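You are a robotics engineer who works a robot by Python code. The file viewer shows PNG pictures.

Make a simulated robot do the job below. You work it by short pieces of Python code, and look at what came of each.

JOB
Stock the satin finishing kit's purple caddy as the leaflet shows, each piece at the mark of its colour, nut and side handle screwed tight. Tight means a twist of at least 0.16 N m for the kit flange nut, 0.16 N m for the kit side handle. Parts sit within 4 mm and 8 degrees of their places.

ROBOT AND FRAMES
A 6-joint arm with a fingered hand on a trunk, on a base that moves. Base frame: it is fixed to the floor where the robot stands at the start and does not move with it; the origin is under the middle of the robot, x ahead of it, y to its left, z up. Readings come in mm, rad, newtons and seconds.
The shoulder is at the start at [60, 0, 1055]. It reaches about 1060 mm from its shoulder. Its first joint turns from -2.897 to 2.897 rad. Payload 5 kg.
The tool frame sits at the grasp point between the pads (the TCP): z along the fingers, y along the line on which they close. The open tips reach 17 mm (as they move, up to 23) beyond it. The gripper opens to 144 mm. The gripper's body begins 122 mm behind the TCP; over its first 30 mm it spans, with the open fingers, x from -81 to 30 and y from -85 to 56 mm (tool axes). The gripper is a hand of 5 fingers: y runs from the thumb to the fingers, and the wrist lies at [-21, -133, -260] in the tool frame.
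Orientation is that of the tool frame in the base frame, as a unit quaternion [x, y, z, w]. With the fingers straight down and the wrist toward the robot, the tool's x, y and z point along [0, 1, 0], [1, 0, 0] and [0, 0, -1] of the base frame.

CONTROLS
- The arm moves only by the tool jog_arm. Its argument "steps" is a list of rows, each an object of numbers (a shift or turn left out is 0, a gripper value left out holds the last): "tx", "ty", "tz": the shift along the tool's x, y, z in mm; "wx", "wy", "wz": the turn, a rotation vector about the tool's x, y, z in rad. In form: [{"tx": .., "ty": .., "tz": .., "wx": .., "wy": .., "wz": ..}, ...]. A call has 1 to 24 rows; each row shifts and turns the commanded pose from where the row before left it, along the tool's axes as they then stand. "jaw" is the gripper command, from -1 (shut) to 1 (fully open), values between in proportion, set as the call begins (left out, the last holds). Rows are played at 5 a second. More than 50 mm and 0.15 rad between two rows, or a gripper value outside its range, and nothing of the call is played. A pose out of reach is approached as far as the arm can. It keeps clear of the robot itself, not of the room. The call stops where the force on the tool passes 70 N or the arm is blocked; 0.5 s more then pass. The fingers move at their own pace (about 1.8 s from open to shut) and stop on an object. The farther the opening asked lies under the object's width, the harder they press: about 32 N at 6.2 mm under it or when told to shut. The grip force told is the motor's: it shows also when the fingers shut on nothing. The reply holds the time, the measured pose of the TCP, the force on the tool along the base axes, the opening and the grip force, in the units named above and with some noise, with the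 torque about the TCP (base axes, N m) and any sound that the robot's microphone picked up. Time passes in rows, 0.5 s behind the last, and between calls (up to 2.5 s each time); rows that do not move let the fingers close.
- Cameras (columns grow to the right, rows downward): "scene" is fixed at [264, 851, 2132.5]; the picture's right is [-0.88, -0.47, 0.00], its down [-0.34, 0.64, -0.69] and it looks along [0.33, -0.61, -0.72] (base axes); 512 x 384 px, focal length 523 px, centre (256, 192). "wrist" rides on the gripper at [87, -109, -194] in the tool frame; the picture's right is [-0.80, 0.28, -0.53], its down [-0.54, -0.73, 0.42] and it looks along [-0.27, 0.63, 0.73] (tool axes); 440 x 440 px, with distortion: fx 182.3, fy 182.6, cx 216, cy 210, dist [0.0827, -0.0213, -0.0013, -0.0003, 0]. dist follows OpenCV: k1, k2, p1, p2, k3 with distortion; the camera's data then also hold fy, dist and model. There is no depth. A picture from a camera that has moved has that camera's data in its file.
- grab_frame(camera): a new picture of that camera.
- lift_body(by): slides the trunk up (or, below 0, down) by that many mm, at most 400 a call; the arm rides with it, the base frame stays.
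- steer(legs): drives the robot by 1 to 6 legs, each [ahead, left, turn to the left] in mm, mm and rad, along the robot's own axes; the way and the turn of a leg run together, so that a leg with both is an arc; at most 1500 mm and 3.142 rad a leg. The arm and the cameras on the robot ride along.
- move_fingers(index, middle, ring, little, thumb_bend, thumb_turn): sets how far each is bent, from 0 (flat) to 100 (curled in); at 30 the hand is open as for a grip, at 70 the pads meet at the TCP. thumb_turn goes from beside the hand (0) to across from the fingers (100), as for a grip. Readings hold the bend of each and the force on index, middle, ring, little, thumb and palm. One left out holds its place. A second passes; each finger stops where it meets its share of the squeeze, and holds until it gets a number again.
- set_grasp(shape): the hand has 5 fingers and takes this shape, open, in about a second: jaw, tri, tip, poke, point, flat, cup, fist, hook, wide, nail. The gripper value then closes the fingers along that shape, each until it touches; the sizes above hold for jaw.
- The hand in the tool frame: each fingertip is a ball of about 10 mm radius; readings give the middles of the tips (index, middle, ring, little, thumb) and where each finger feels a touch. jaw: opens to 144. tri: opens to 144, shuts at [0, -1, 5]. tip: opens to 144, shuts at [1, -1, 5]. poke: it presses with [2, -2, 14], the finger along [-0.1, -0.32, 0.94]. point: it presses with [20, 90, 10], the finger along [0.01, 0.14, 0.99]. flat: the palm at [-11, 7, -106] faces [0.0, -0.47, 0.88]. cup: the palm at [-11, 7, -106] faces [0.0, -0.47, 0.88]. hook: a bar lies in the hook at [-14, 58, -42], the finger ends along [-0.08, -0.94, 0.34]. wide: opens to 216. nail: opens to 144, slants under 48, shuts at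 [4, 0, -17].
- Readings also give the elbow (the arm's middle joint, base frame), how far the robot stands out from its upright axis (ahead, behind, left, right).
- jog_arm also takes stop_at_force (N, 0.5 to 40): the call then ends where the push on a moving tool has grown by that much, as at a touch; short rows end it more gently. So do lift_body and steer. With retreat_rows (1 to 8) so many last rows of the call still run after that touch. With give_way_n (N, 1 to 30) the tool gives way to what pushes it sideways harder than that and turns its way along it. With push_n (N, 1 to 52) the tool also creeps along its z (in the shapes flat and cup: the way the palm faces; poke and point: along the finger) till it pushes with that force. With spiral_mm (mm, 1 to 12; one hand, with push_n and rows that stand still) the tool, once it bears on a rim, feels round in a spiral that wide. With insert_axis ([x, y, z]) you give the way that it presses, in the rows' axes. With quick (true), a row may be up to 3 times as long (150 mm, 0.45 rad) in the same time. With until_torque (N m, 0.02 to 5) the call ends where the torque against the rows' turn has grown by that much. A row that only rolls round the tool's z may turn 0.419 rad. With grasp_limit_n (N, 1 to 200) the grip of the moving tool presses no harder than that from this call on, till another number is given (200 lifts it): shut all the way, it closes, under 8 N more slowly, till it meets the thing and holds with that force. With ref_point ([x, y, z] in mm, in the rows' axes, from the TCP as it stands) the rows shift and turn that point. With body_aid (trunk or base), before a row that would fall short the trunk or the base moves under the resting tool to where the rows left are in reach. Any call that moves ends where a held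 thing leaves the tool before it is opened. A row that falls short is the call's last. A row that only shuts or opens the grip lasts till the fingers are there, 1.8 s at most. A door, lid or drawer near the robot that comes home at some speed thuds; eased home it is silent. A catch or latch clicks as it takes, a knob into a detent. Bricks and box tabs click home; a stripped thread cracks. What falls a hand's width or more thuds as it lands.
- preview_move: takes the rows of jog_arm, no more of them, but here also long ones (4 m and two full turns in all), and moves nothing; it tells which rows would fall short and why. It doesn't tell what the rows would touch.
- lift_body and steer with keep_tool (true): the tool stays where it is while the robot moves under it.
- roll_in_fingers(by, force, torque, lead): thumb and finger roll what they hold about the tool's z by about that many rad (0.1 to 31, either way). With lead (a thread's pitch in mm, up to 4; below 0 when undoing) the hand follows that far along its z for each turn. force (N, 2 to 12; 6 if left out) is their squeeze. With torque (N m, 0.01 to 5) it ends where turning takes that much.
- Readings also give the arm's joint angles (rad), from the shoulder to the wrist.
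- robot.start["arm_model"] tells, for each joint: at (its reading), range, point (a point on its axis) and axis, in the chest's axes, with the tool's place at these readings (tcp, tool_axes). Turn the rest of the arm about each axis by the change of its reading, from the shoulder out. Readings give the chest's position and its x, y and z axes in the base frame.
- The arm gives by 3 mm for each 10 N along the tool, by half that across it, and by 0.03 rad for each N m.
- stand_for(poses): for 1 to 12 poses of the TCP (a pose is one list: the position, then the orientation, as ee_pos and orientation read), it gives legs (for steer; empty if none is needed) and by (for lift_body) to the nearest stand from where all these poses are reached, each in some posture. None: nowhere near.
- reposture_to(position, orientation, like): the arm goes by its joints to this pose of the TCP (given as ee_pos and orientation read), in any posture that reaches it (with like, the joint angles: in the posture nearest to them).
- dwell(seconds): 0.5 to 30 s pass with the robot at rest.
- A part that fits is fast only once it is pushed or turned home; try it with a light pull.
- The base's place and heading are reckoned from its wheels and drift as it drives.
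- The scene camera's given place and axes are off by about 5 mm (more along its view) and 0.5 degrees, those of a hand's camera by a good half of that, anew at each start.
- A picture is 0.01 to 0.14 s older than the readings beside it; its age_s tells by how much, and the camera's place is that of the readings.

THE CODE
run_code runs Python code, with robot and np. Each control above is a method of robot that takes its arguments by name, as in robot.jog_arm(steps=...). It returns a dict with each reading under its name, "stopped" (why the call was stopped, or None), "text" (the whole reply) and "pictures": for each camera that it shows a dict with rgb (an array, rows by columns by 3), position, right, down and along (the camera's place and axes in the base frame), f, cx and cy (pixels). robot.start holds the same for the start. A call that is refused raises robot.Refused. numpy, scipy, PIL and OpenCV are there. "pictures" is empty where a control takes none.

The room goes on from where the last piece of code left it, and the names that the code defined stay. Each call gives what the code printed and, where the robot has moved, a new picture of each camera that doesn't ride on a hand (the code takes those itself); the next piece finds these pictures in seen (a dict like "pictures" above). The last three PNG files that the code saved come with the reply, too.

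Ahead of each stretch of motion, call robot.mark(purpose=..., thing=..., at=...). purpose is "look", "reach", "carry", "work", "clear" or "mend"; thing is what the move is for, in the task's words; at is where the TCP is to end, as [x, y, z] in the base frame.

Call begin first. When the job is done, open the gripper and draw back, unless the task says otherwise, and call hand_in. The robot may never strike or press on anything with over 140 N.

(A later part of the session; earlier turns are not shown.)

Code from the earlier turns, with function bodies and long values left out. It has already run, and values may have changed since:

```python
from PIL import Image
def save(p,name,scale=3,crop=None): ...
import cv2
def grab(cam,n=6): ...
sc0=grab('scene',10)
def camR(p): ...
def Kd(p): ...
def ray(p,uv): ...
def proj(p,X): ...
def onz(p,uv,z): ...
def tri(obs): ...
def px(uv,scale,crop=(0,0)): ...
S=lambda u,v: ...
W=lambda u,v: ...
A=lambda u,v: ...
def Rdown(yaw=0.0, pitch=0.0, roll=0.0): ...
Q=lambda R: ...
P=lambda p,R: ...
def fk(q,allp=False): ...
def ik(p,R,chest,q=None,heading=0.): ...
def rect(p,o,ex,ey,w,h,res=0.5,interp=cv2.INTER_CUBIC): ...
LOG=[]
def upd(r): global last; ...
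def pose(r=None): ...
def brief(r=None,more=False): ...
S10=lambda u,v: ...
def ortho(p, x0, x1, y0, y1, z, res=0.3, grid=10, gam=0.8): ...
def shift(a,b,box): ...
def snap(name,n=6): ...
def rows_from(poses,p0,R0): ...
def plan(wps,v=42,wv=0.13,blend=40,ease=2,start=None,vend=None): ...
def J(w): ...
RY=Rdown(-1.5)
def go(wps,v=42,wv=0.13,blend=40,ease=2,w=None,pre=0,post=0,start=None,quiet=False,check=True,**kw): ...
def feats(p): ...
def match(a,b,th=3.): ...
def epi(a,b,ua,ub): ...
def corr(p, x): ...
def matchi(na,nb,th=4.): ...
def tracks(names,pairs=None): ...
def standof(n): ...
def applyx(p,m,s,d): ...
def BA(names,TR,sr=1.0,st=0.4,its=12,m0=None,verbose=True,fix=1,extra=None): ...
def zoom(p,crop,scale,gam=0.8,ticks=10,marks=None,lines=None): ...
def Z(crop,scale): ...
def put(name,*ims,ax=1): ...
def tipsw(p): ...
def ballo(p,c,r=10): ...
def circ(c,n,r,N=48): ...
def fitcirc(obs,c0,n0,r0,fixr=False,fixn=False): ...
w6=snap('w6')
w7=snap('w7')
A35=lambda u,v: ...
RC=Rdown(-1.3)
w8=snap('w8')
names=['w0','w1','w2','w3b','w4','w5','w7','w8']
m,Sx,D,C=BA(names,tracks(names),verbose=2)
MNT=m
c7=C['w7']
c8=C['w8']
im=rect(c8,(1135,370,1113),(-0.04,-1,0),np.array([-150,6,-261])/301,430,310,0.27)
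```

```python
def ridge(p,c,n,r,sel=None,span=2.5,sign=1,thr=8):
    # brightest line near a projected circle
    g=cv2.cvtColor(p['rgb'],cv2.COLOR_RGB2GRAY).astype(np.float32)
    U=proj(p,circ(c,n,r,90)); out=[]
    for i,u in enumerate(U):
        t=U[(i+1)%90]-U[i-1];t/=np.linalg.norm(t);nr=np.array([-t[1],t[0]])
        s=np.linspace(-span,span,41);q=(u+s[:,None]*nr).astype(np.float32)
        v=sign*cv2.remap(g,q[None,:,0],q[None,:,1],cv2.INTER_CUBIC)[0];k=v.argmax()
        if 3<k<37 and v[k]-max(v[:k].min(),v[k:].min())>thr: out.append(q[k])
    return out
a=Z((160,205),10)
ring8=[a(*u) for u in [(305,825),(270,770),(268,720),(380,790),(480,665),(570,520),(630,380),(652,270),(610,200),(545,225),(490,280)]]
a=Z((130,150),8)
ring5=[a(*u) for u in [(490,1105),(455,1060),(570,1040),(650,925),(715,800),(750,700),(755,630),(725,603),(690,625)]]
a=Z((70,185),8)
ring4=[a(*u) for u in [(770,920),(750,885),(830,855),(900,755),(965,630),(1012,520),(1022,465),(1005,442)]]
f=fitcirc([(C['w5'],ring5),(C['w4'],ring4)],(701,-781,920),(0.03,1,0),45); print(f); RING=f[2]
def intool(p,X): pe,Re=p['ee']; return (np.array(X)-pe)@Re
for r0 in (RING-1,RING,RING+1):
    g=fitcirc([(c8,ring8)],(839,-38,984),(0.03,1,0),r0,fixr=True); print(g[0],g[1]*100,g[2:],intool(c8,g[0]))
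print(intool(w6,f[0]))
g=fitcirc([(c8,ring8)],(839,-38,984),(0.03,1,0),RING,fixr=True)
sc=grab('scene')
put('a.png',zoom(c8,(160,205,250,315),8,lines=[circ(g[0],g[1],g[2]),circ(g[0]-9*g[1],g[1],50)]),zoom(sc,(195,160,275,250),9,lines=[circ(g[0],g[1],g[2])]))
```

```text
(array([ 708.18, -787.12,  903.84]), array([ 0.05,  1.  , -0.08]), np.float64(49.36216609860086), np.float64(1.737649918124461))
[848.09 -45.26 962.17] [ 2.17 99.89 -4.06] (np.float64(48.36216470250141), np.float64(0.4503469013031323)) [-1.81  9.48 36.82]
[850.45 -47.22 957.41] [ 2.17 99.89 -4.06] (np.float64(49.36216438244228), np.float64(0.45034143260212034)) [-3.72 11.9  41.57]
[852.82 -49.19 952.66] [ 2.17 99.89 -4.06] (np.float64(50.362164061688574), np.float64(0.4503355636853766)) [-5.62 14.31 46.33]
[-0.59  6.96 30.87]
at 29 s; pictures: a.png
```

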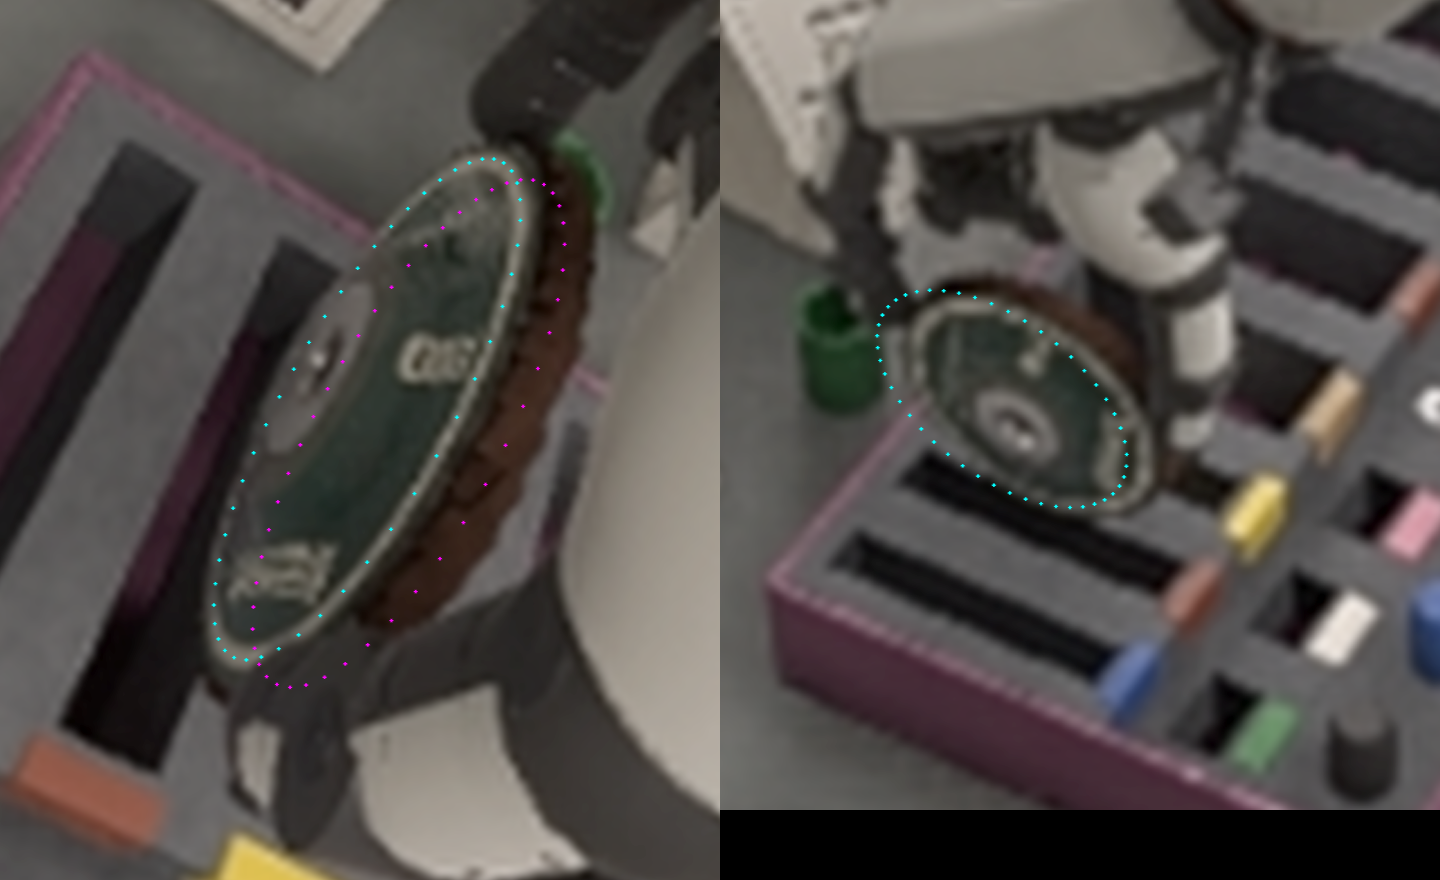

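```python
RC=Rdown(-1.65)
robot.mark(purpose='carry',thing='red disc',at=[844,-45.5,926])
r=go([((844,-45.5,984),RC),((844,-45.5,920),RC)],v=8,blend=5,ease=0,stop_at_force=3); print(r['text'])
w9=snap('w9'); c9=corr(w9,MNT)
put('a.png',zoom(c9,(120,170,280,350),7))
```

```text
t 32.1 p [844.2 -44.6 953.8] yaw -1.6 zax [-0.  0. -1.] F [-0.1, 0.1, 0.3] M [-0.04, 0.0, 0.03] w 90.9 gf 12.0 ff [10.8, 0.0, 0.0, 0.1, 10.3, 0.1] STOP: stopped in row 7: the force on the tool changed by as much as was asked; the commanded pose now lies on the row's line, as far along as the tool got
    {'touch': [[-2.0, 47.6, 6.9], None, None, None, [-1.6, -50.4, 6.1]], "joints allow a turn about the tool's z of": [1.396, -2.269], 'stopped in row 7': "the force on the tool changed by as much as was asked; the commanded pose now lies on the row's line, as far along as the tool got"}
t: 32.1
ee_pos: [844.2, -44.6, 953.8]
orientation: [0.717, 0.697, 0.0, -0.003]
force: [-0.1, 0.1, 0.3]
moment: [-0.04, 0.0, 0.03]
grip_width: 90.9
finger_force: 12.0
shape: tip
bend: [45.0, 100.0, 100.0, 100.0, 44.0, 99.0]
finger forces: [10.8, 0.0, 0.0, 0.1, 10.3, 0.1]
fingertips: [[-0.3, 54.0, 6.0], [-11.7, -2.7, -83.8], [-34.8, -6.9, -92.1], [-52.0, -7.4, -99.9], [0.1, -58.3, 3.9]]
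touch: [[-2.0, 47.6, 6.9], -, -, -, [-1.6, -50.4, 6.1]]
joint angles: [-0.649, 0.291, 0.0, 1.538, -0.784, 0.995, 0.67]
elbow: [386.7, -310.2, 1282.3]
joints allow a turn about the tool's z of: [1.396, -2.269]
trunk travel left (down, up): [-365.0, 225.0]
robot x, y, heading: [215.0, -394.9, -0.001]
stands out: [709.0, 319.0, 458.0, 319.0]
chest position: [216.2, -392.6, 956.6]
chest axes: [[1.0, -0.002, -0.001], [0.002, 1.0, -0.0013], [0.001, 0.0013, 1.0]]
stopped in row 7: the force on the tool changed by as much as was asked; the commanded pose now lies on the row's line, as far along as the tool got
at 32 s; pictures: scene, a.png
```

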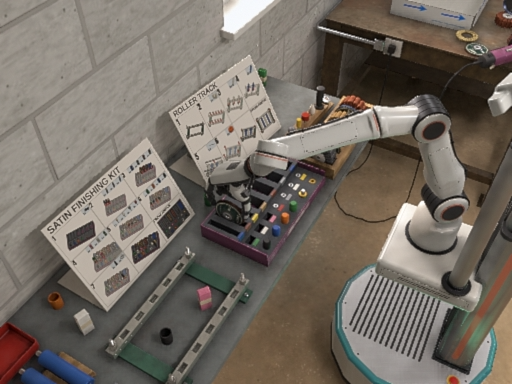

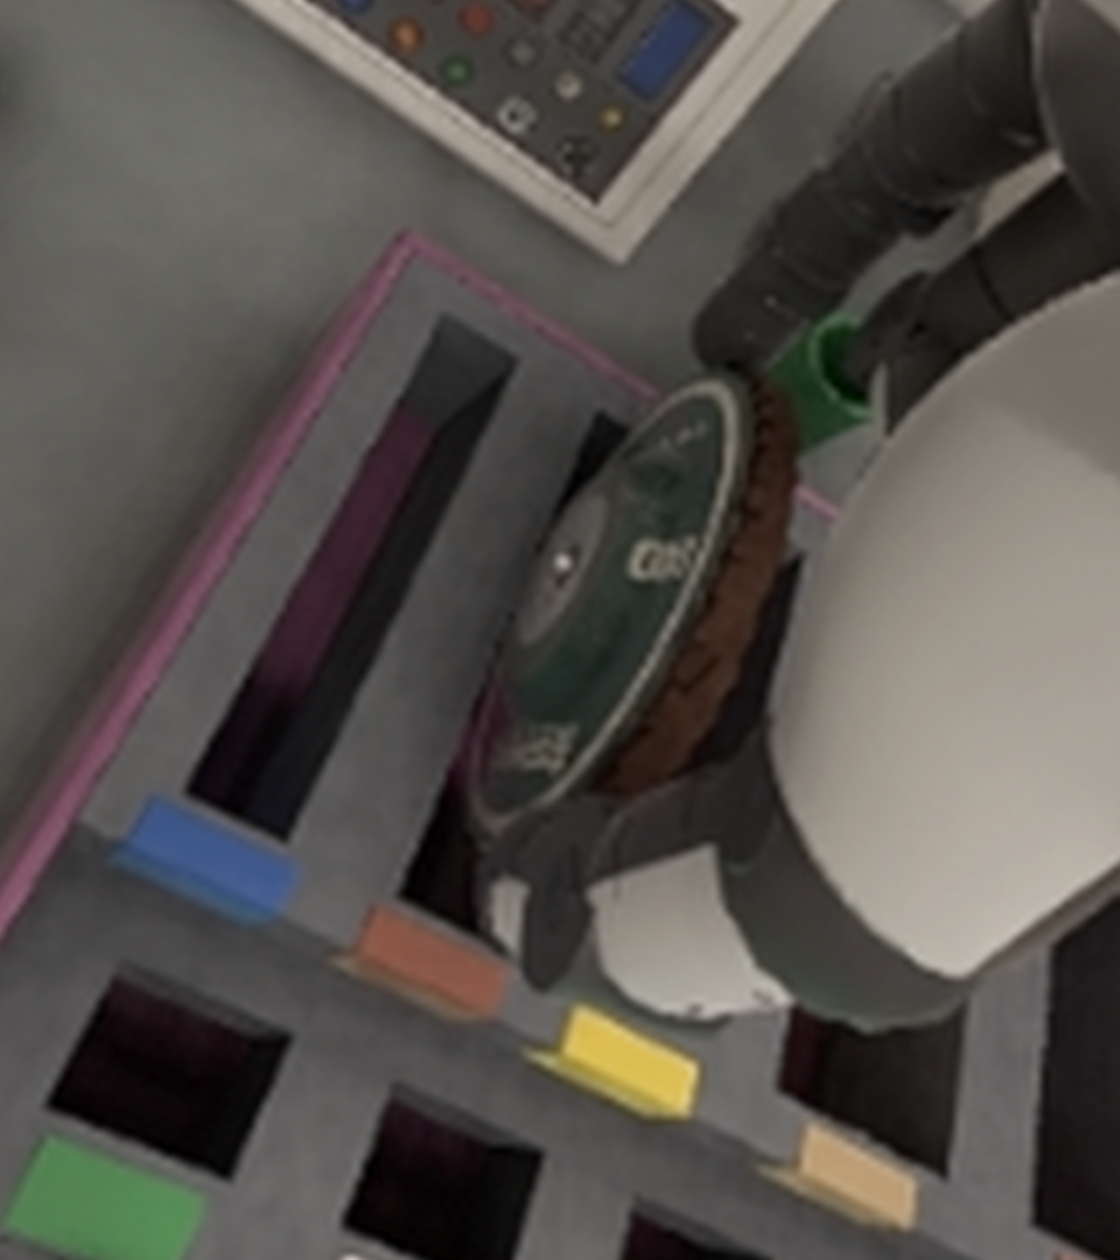

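```python
RING=44.2
g8=fitcirc([(c8,ridge(c8,*g[:3]))],(839,-38,984),(0.03,1,0),RING,fixr=True); print(g8,intool(c8,g8[0]))
a=Z((120,170),7)
ring9=[a(*u) for u in [(497,822),(480,785),(545,795),(610,715),(675,610),(720,490),(735,420),(712,380),(660,410)]]
g9=fitcirc([(c9,ring9)],(844,-38,937),(0.03,1,0),RING,fixr=True); print(g9,intool(c9,g9[0]))
print([onz(c9,a(*u),908.5) for u in [(600,410),(400,893),(447,313),(518,358),(187,793),(288,840)]])
print(c9['position']-c8['position'],w9['ee'][0]-w8['ee'][0])
# hub face
a8=Z((160,205),10)
hub=fitcirc([(c8,[a8(*u) for u in [(450,352),(468,380),(440,465),(385,545),(345,567),(328,530),(345,465),(400,385)]])],g8[0]+8*g8[1],g8[1],18,fixr=True,fixn=True)
print(hub,(hub[0]-g8[0])@g8[1])
v=ray(c8,a8(398,458)); 
print(np.linalg.lstsq(np.c_[v,-g8[1]],g8[0]-c8['position'],rcond=None))
```

```text
(array([839.21, -38.07, 979.78]), array([ 0.02,  1.  , -0.04]), np.float64(44.19999978548343), np.float64(1.938226051839537)) [ 5.17  0.43 19.22]
(array([844.73, -37.92, 939.63]), array([ 0.04,  1.  , -0.08]), np.float64(44.20000010882187), np.float64(0.3049381711391381)) [ 6.63  0.4  14.19]
[array([898.12, -36.14, 908.5 ]), array([790.14, -32.94, 908.5 ]), array([899.28,   5.99, 908.5 ]), array([898.74, -13.14, 908.5 ]), array([790.79,   8.63, 908.5 ]), array([790.49, -10.51, 908.5 ])]
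[  6.74  -1.18 -43.16] [  5.5  -1.4 -45.2]
(array([846.77, -34.93, 963.88]), array([ 0.02,  1.  , -0.04]), np.float64(17.999997329183564), np.float64(0.8456350116514006)) 3.903584868632984
(array([250.47,   8.46]), array([0.07]), np.int32(2), array([1.13, 0.85]))
at 32 s; pictures: none, as the robot has not moved
```

```python
robot.mark(purpose='carry',thing='red disc',at=[843.5,-47.5,926])
r=go([((843.5,-47.5,954),RC),((843.5,-47.5,920),RC)],v=5,blend=1,ease=0,stop_at_force=3)
w10=snap('w10'); c10=corr(w10,MNT)
put('a.png',zoom(c10,(120,170,280,350),6))
```

```text
t 33.1 p [843.5 -46.9 952.9] yaw -1.8 zax [ 0.  0. -1.] F [-0.2, -0.3, -0.1] M [-0.02, 0.01, -0.03] w 90.9 gf 12.1 ff [10.3, 0.0, 0.0, 0.0, 10.4, 0.0] STOP: stopped in row 3: the force on the tool changed by as much as was asked; the commanded pose now lies on the row's line, as far along as the tool got
    {'touch': [[-2.5, 48.2, 8.5], None, None, None, [-2.2, -49.5, 6.3]], "joints allow a turn about the tool's z of": [1.396, -2.269], 'stopped in row 3': "the force on the tool changed by as much as was asked; the commanded pose now lies on the row's line, as far along as the tool got"}
at 33 s; pictures: scene, a.png
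```

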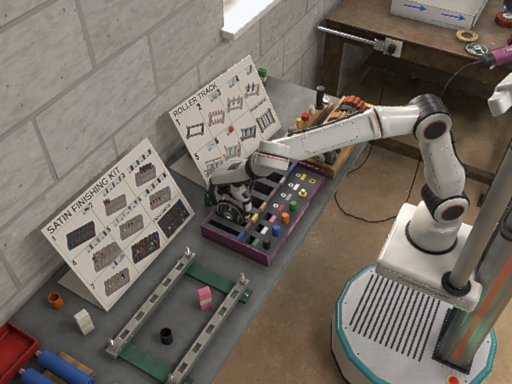

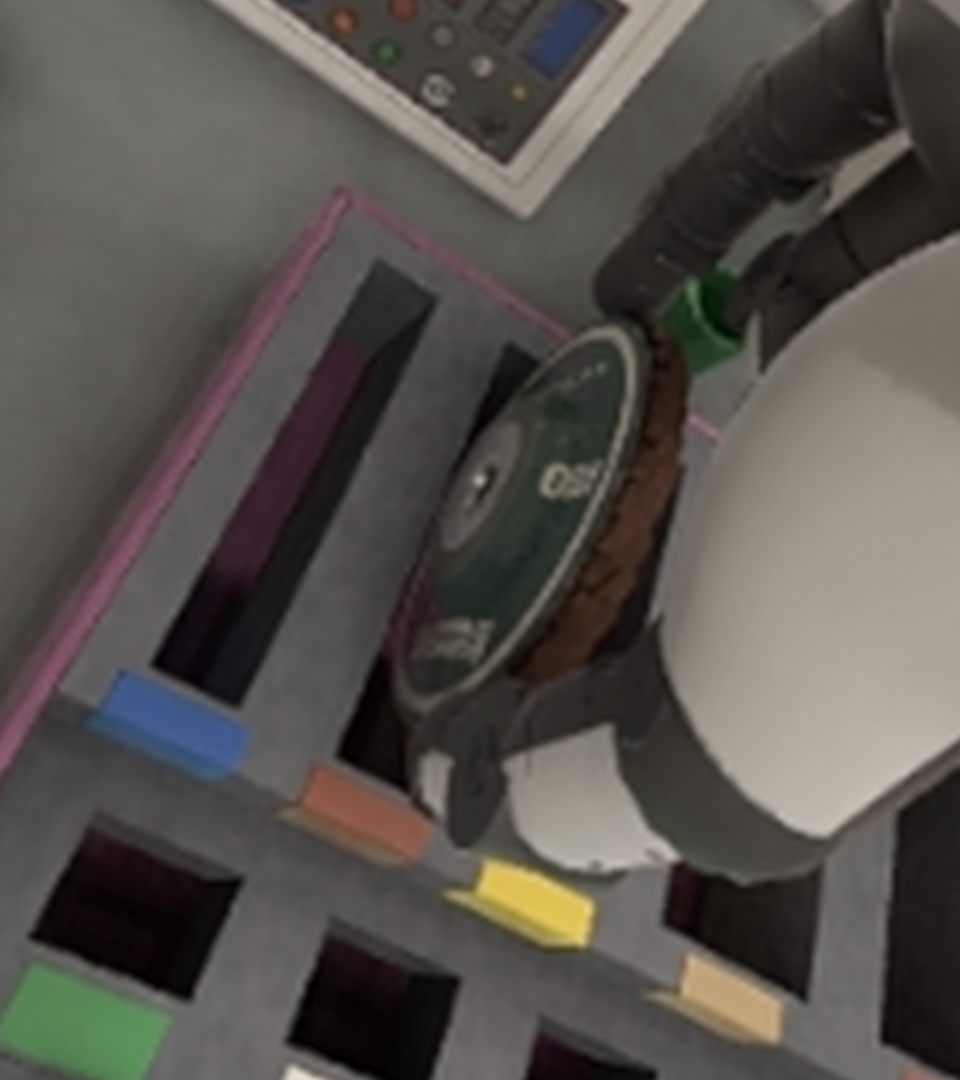

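```python
def ringfit(p,c,n,r=None,its=2):
    r=r or RING
    for sp_ in (2.0,1.5)[:its]:
        pts_=ridge(p,c,n,r,span=sp_,thr=10)
        f=fitcirc([(p,pts_)],c,n,r,fixr=True)
        U=proj(p,circ(f[0],f[1],r,720)); d=np.array([np.sqrt(((U-u)**2).sum(1).min()) for u in pts_])
        pts_=[u for u,e in zip(pts_,d) if e<0.6]
        f=fitcirc([(p,pts_)],f[0],f[1],r,fixr=True); c,n=f[:2]
    return f,len(pts_)
c5=C['w5'];c6=corr(w6,MNT)
out=[]
for nm,p,c in [('w5',c5,(701,-781,919)),('w6',c6,(701,-781,919)),('w8',c8,g8[0]),('w9',c9,g9[0]),('w10',c10,g9[0]+[-.7,-1.5,-1])]:
    if nm=='w5': f0=fitcirc([(c5,ring5)],c,(0.03,1,-.04),RING,fixr=True); c,n=f0[:2]
    elif nm=='w6': c,n=f[:2]
    elif nm=='w9': n=g9[1]
    else: n=(0.025,1,-.04)
    f,k=ringfit(p,c,n); print(nm,f[0],f[1]*100,round(f[3],2),k,intool(p,f[0])); out.append(f)
    if nm in('w5','w10'):
        p['Lr']=[circ(f[0],f[1],RING)]
a=Z((130,150),8); print('rack slot',[onz(c5,a(*u),903.5) for u in [(632,592),(403,1150)]])
a=Z((120,170),6); print('caddy slot',[onz(c10,a(*u),908.5) for u in [(507,340),(338,753)]])
seg=lambda a,b,n=30:np.linspace(a,b,n)
put('a.png',zoom(c5,(170,215,245,305),10,gam=.6,lines=c5['Lr']),zoom(c10,(170,215,245,305),10,gam=.6,lines=c10['Lr']+[seg((898,-36,908.5),(790,-33,908.5)),seg((897.5,-56.8,908.5),(789.5,-53.8,908.5))]))
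sc=grab('scene'); put('b.png',zoom(sc,(195,175,265,245),14,gam=.6))
put('c.png',ortho(C['w4'],640,800,-710,-640,903.5,0.15),ortho(C['w5'],640,800,-710,-640,903.5,0.15),ortho(C['w3b'],640,800,-710,-640,903.5,0.15))
```

```text
w5 [ 702.37 -781.15  917.55] [ 2.   99.93 -3.11] 0.22 52 [ 5.01 -2.33 19.58]
w6 [ 701.34 -780.68  917.85] [ 1.69 99.94 -2.96] 0.35 53 [ 5.7  -0.03 16.86]
w8 [839.44 -37.98 979.3 ] [ 1.82 99.94 -2.88] 0.52 69 [ 5.26  0.65 19.69]
w9 [845.89 -39.22 934.97] [ 2.5  99.85 -4.89] 0.52 64 [ 5.35  1.62 18.84]
w10 [846.47 -45.95 927.34] [ 9.6  99.5  -2.62] 0.71 26 [ 1.01  2.84 25.58]
rack slot [array([ 758.35, -776.64,  903.5 ]), array([ 650.98, -773.72,  903.5 ])]
caddy slot [array([896.44, -37.07, 908.5 ]), array([788.52, -34.94, 908.5 ])]
at 33 s; pictures: a.png, b.png, c.png
```

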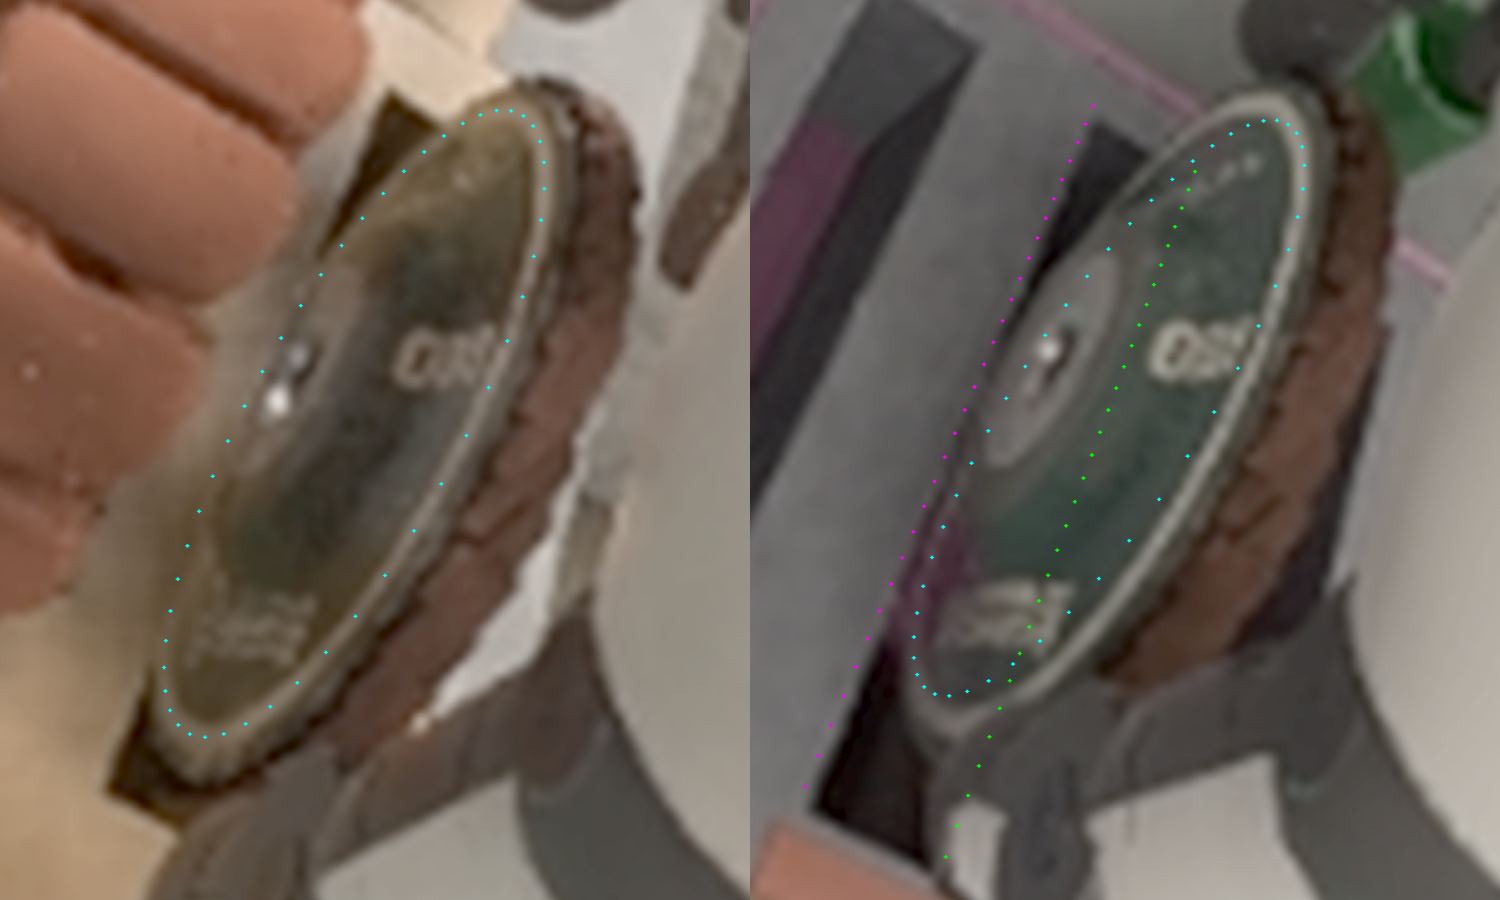

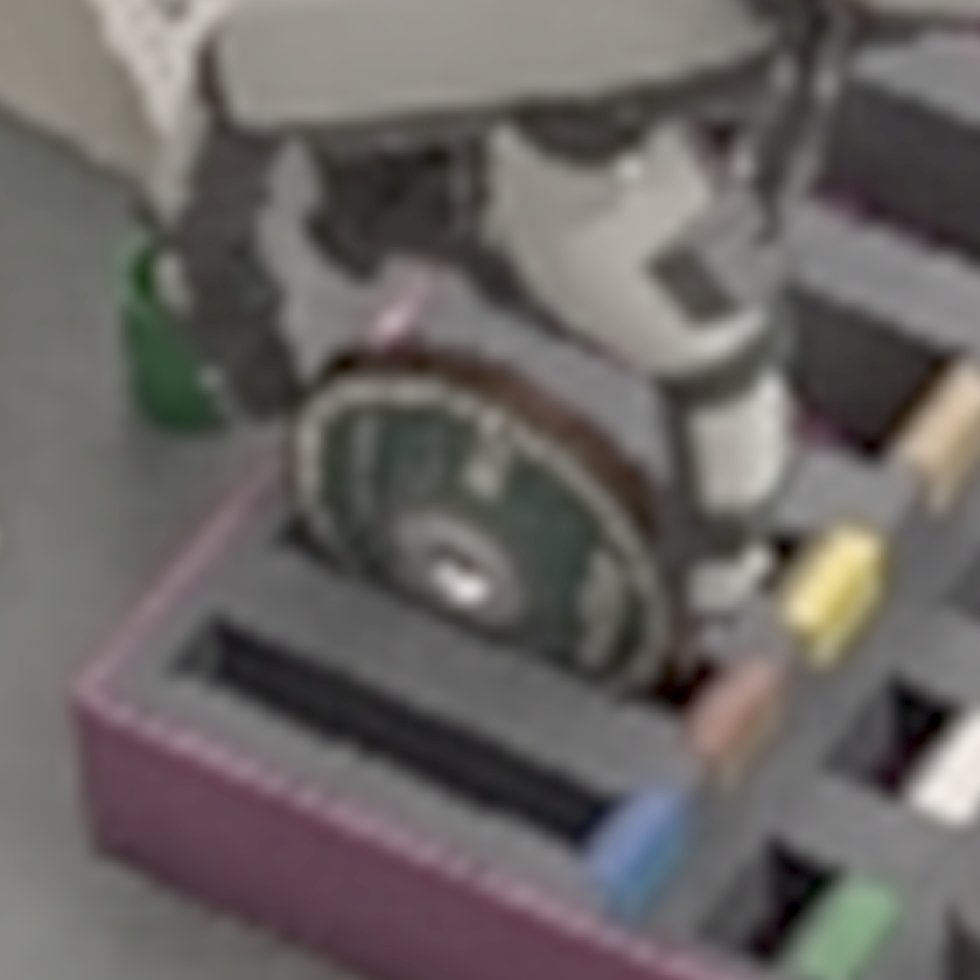

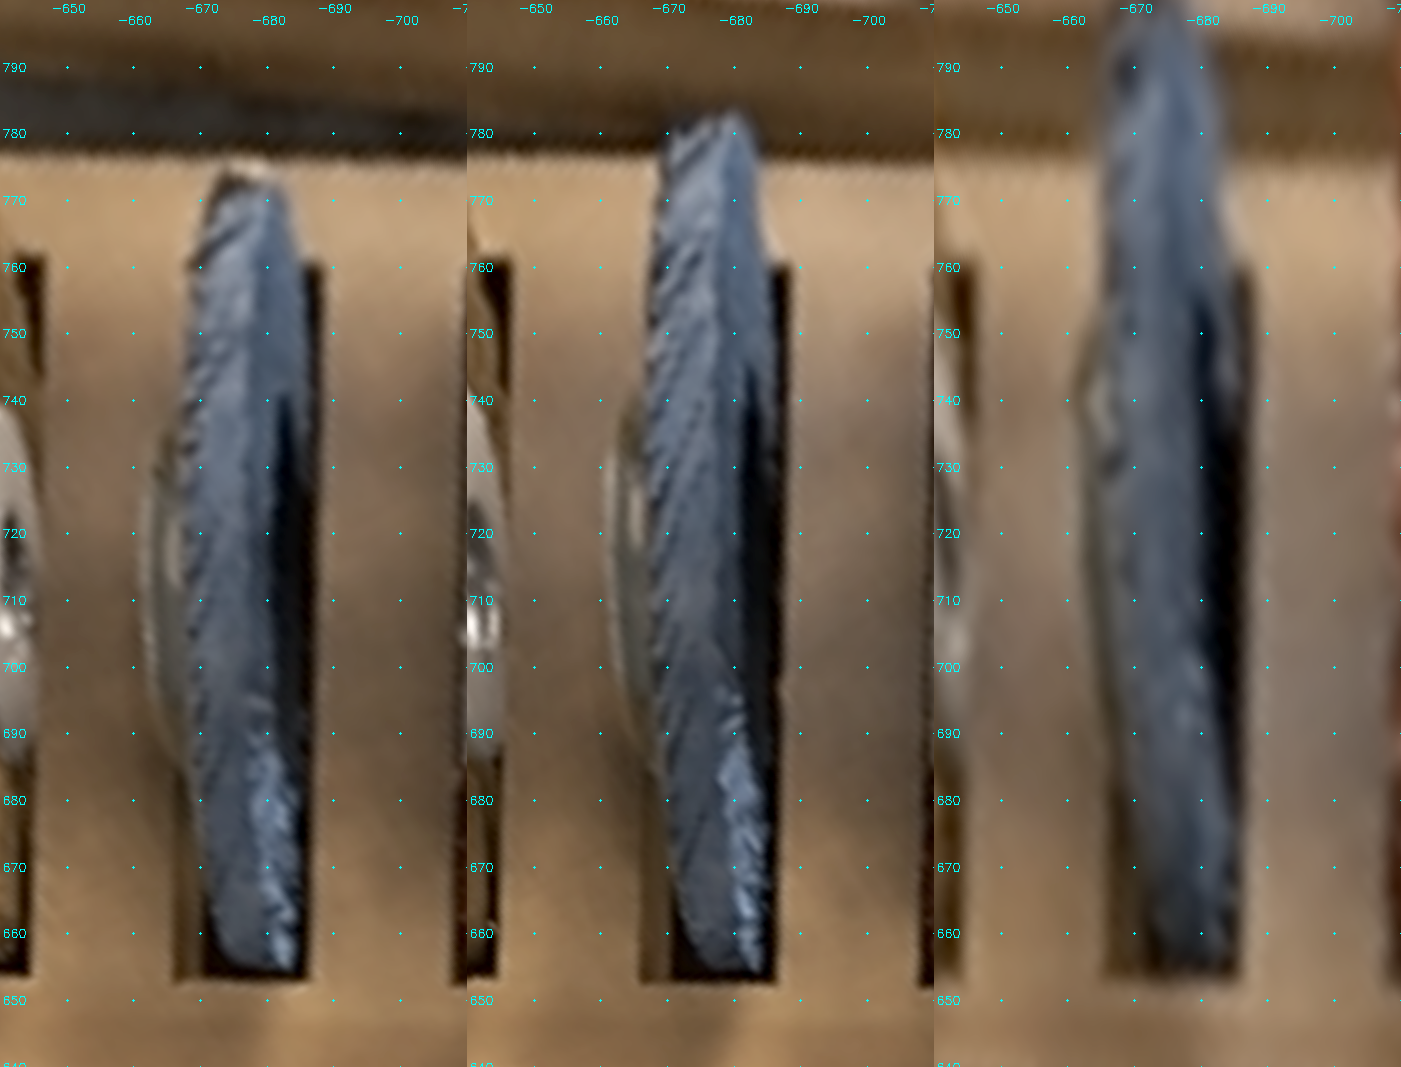

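```python
def carry_over(pa,pb,c,n):
    Ra,Rb=camR(pa),camR(pb); return pb['position']+Rb@Ra.T@(c-pa['position']),Rb@Ra.T@np.array(n)
f10,k=ringfit(c10,*carry_over(c8,c10,*out[2][:2])); print(f10,k,intool(c10,f10[0]))
def edge(p,A_,B_,span=3,n=25,ch=None,sign=0):
    U=proj(p,np.linspace(A_,B_,n)); g=cv2.cvtColor(p['rgb'],cv2.COLOR_RGB2GRAY).astype(np.float32) if ch is None else ch
    t=U[-1]-U[0];t/=np.linalg.norm(t);nr=np.array([-t[1],t[0]]);s=np.linspace(-span,span,61);o=[]
    for u in U:
        q=(u+s[:,None]*nr).astype(np.float32);v=cv2.remap(g,q[None,:,0],q[None,:,1],cv2.INTER_CUBIC)[0]
        d=cv2.GaussianBlur(np.gradient(v)[None],(0,0),4)[0];d=np.abs(d) if sign==0 else d*sign;o.append(q[d.argmax()])
    return onz(p,np.array(o),A_[2])
for nm,p in [('w8',c8),('w9',c9),('w10',c10)]:
    e1=edge(p,(800,-33.5,908.5),(812,-33.8,908.5),n=6); e2=edge(p,(885,-35.8,908.5),(893,-36,908.5),n=6)
    e3=edge(p,(800,-10.8,908.5),(880,-13,908.5),n=20);e4=edge(p,(800,8,908.5),(870,6,908.5),n=20)
    print(nm,e1.mean(0),e2.mean(0),np.median(e3,0),np.median(e4,0))
p=c5; print(edge(p,(655,-774,903.5),(662,-774.2,903.5),n=6).mean(0),edge(p,(742,-776.2,903.5),(753,-776.5,903.5),n=6).mean(0))
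print([l['joint angles'] for l in LOG[-2:]])
```

```text
(array([842.54, -42.79, 934.16]), array([ 0.03,  1.  , -0.02]), np.float64(44.20000000049504), np.float64(0.5373131617635906)) 63 [ 4.05 -1.16 18.74]
w8 [806.   -33.83 908.5 ] [888.98 -35.74 908.5 ] [840.   -12.62 908.5 ] [835.03   7.61 908.5 ]
w9 [805.96 -32.87 908.5 ] [888.84 -34.89 908.5 ] [839.99 -11.76 908.5 ] [835.04   8.47 908.5 ]
w10 [806.05 -34.65 908.5 ] [889.14 -36.8  908.5 ] [840.06 -13.67 908.5 ] [834.99   6.75 908.5 ]
[ 658.48 -773.63  903.5 ] [ 747.37 -775.59  903.5 ]
[[-0.649, 0.291, 0.0, 1.538, -0.784, 0.995, 0.67], [-0.651, 0.284, 0.0, 1.553, -0.794, 0.984, 0.682]]
at 33 s; pictures: none, as the robot has not moved
```

```python
robot.mark(purpose='work',thing='red disc',at=[843.5,-47,926])
r=upd(robot.jog_arm(steps=[{'tx':0.}]*6,push_n=6)); brief(more=True)
w11=snap('w11'); c11=corr(w11,MNT)
f11,k=ringfit(c11,*carry_over(c10,c11,*f10[:2])); print(f11,k,intool(c11,f11[0]))
print(edge(c11,(800,-33.5,908.5),(812,-33.8,908.5),n=6).mean(0),edge(c11,(885,-35.8,908.5),(893,-36,908.5),n=6).mean(0))
put('a.png',zoom(c11,(150,200,260,330),8,gam=.6,lines=[circ(f11[0],f11[1],RING)]))
```

```text
t 34.6 p [843.4 -47.4 940.5] yaw -1.8 zax [ 0.  0. -1.] F [-2.7, 0.1, 1.2] M [0.02, -0.02, -0.01] w 91.0 gf 11.9 ff [9.9, 0.1, 0.1, 0.0, 12.1, 0.0] STOP: None
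    {'mean force': [-0.73, -0.02, -0.33], 'touch': [[-2.3, 47.2, 8.4], None, None, None, [-1.3, -51.1, 6.4]], "joints allow a turn about the tool's z of": [1.396, -2.269]}
   tips [[-0.3, 54.0, 6.0], [-11.7, -2.7, -83.8], [-34.8, -6.9, -92.1], [-52.0, -7.4, -99.9], [0.0, -59.3, 4.0]] bend [45.0, 100.0, 100.0, 100.0, 44.0, 99.0] q [-0.651, 0.29, 0.0, 1.576, -0.798, 0.955, 0.712] base [214.9, -394.9, -0.001] chest [215.9, -392.6, 956.7]
(array([842.66, -42.03, 921.68]), array([ 0.03,  1.  , -0.01]), np.float64(44.199999999037814), np.float64(0.3318713154090983)) 55 [ 5.27 -0.99 18.84]
[806.01 -33.76 908.5 ] [889.05 -36.15 908.5 ]
at 35 s; pictures: scene, a.png
```

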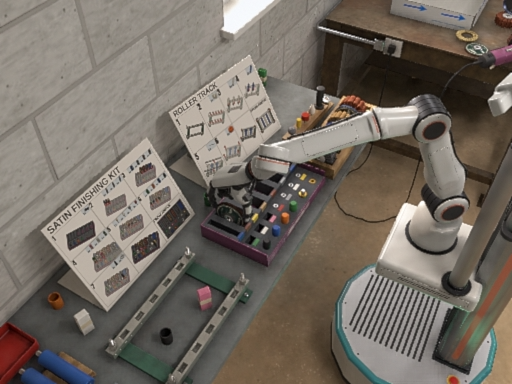

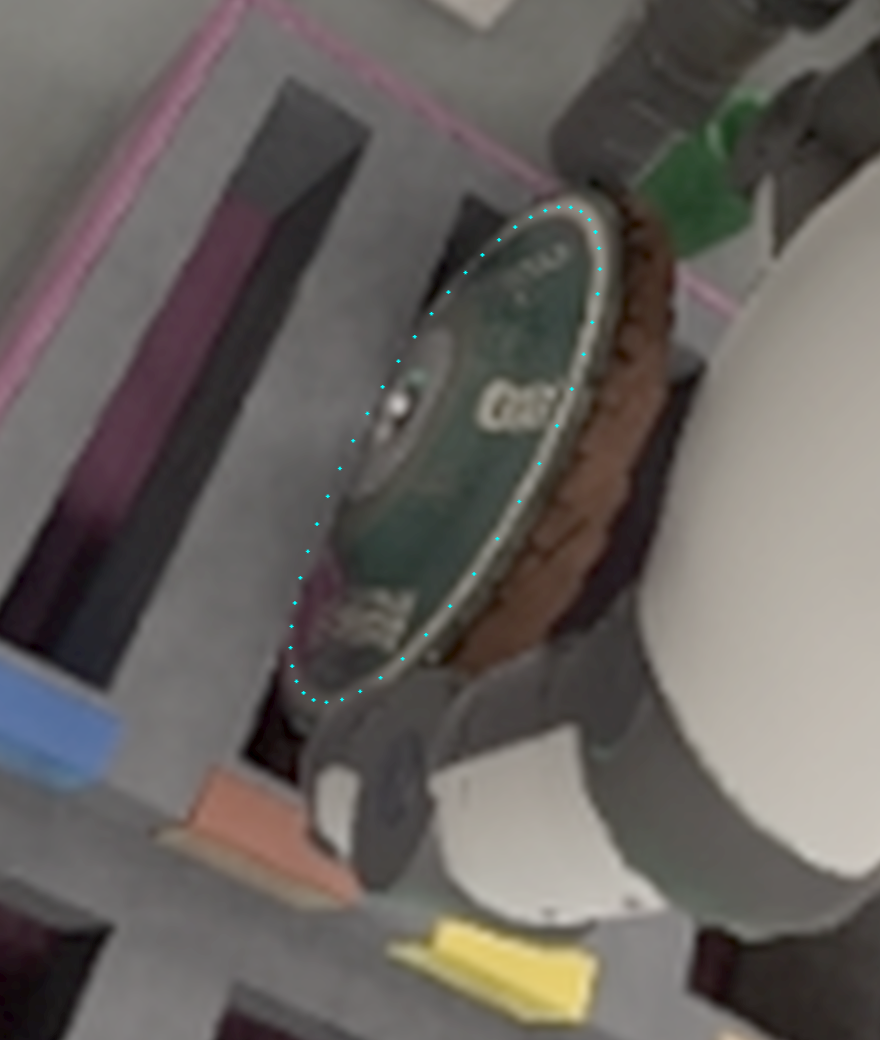

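```python
r=upd(robot.jog_arm(steps=[{'ty':-1.5}]+[{'tx':0.}]*9,push_n=6)); brief(more=True)
w12=snap('w12'); c12=corr(w12,MNT)
f12,k=ringfit(c12,*carry_over(c11,c12,*f11[:2])); print(f12,k,intool(c12,f12[0]))
put('a.png',zoom(c12,(150,200,260,330),8,gam=.6,lines=[circ(f12[0],f12[1],RING)]))
```

```text
t 36.8 p [843.1 -47.7 936.2] yaw -1.6 zax [ 0.01  0.   -1.  ] F [0.4, 0.0, 6.2] M [0.02, 0.09, -0.01] w 91.0 gf 12.2 ff [11.3, 0.2, 0.0, 0.1, 12.2, 0.1] STOP: None
    {'mean force': [-0.52, -0.1, 4.05], 'touch': [[-2.3, 47.3, 7.7], None, None, None, [-1.6, -51.3, 7.3]], "joints allow a turn about the tool's z of": [1.396, -2.269]}
   tips [[-0.3, 54.0, 6.0], [-11.7, -2.7, -83.8], [-34.8, -6.9, -92.1], [-52.0, -7.4, -99.9], [0.4, -57.9, 4.2]] bend [45.0, 100.0, 100.0, 100.0, 44.0, 99.0] q [-0.651, 0.29, 0.0, 1.587, -0.799, 0.941, 0.724] base [215.0, -394.9, -0.001] chest [215.9, -392.7, 956.7]
(array([841.66, -43.1 , 918.04]), array([ 0.03,  1.  , -0.02]), np.float64(44.19999999987409), np.float64(0.20292421827727364)) 54 [ 4.5  -1.67 18.17]
at 37 s; pictures: scene, a.png
```

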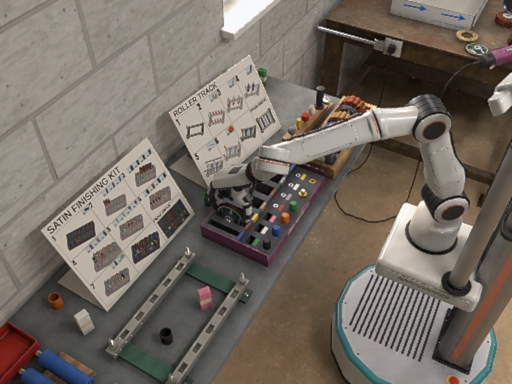

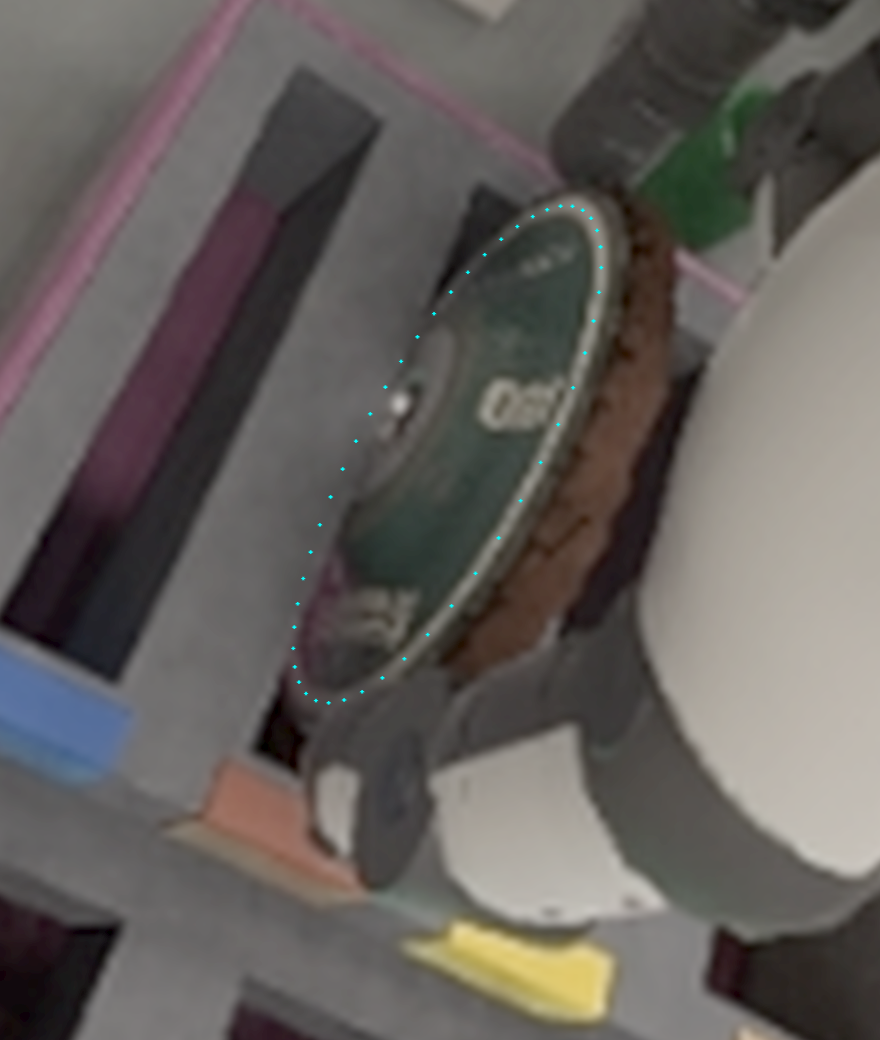

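```python
names=['w0','w1','w2','w3b','w4','w5','w7','w8','w9','w10','w11','w12']
m,Sx,D,C=BA(names,tracks(names),verbose=2); MNT=m
def vert(p,top,uv):
    v=ray(p,uv); s=np.linalg.lstsq(np.c_[v,[0,0,1.]],np.array(top)-p['position'],rcond=None)[0]; return top[2]-s[1]
a=Z((150,200),8); p=C['w12']
t=onz(p,a(299,66),908.5); print(t,vert(p,t,a(240,183)))
t=onz(p,a(385,122),908.5); print(t,vert(p,t,a(280,212)))
p=C['w7']; t=onz(p,A35(515,712),908.5); print(t,vert(p,t,A35(497,738)))
t=onz(p,A35(583,751),908.5); print(t,vert(p,t,A35(556,778)))
print('leaflet corner',tri([(C['w7'],A35(451,586)),(C['w8'],A35(705,748))]),tri([(C['w4'],A35(458,478)),(C['w1'],W(940,818))]))
print('bench corner',tri([(C['w4'],A35(628,1235)),(C['w1'],W(1122,1516))]))
put('a.png',zoom(C['w7'],(60,140,230,290),9,gam=.55))
im=rect(C['w8'],(1135-150*190/301,370-120,1113-261*190/301),(-0.04,-1,0),np.array([-150,6,-261])/301,175,100,0.12)
Image.fromarray((255*(im/255.)**0.7).astype(np.uint8)).save('b.png')
print(ringfit(C['w12'],*f12[:2]))
```

```text
pts 1850 med res 0.095 mount [ 6.98 -4.91 -4.12 -0.96 -0.02  0.54] +- [1.   0.92 0.63 2.94 2.94 2.95] stands {0: array([ 0.61, -1.42, -4.99]), 1: array([-0.,  0.,  0.])}
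   w0 [-0.36  0.03 -0.26  0.09 -0.07 -0.12] 263 0.15
   w1 [-0.11 -0.09  0.31 -0.19  0.07  0.15] 480 0.1
   w2 [ 1.71  1.95  0.08  0.04 -0.5   0.33] 416 0.1
   w3b [ 0.02  0.55  1.23 -0.16  0.21 -0.88] 419 0.09
   w4 [ 0.39 -0.84 -0.71  0.16  0.17  0.14] 401 0.08
   w5 [-1.03 -1.59  0.15 -0.01 -0.08  0.45] 300 0.07
   w7 [ 0.31  0.07  0.29  0.12 -0.05 -0.4 ] 499 0.08
   w8 [-0.12 -0.31  0.64  0.16  1.21 -1.1 ] 837 0.1
   w9 [-0.14  0.04  0.13  0.74  0.92 -0.23] 678 0.1
   w10 [-0.56  0.94  0.44 -0.5  -1.19  0.89] 710 0.1
   w11 [ 0.11 -0.9  -1.59  0.14  0.07  0.46] 681 0.1
   w12 [-0.08  0.05 -0.78 -0.62 -0.77  0.32] 652 0.09
[896.53   5.59 908.5 ] 865.7198167461129
[896.   -13.86 908.5 ] 860.6072431417045
[ 891.68 -122.26  908.5 ] 872.5195225164722
[ 892.24 -164.66  908.5 ] 863.4956573980643
leaflet corner (array([979.87, -43.4 , 858.43]), [0.2, 0.2]) (array([ 940.11, -571.87,  847.5 ]), [0.0, 0.0])
bench corner (array([ 608.95, -847.22,  860.12]), [0.3, 0.2])
((array([841.52, -41.95, 916.69]), array([ 0.02,  1.  , -0.02]), np.float64(44.20000000038481), np.float64(0.18755495825739696)), 54)
at 37 s; pictures: a.png, b.png
```

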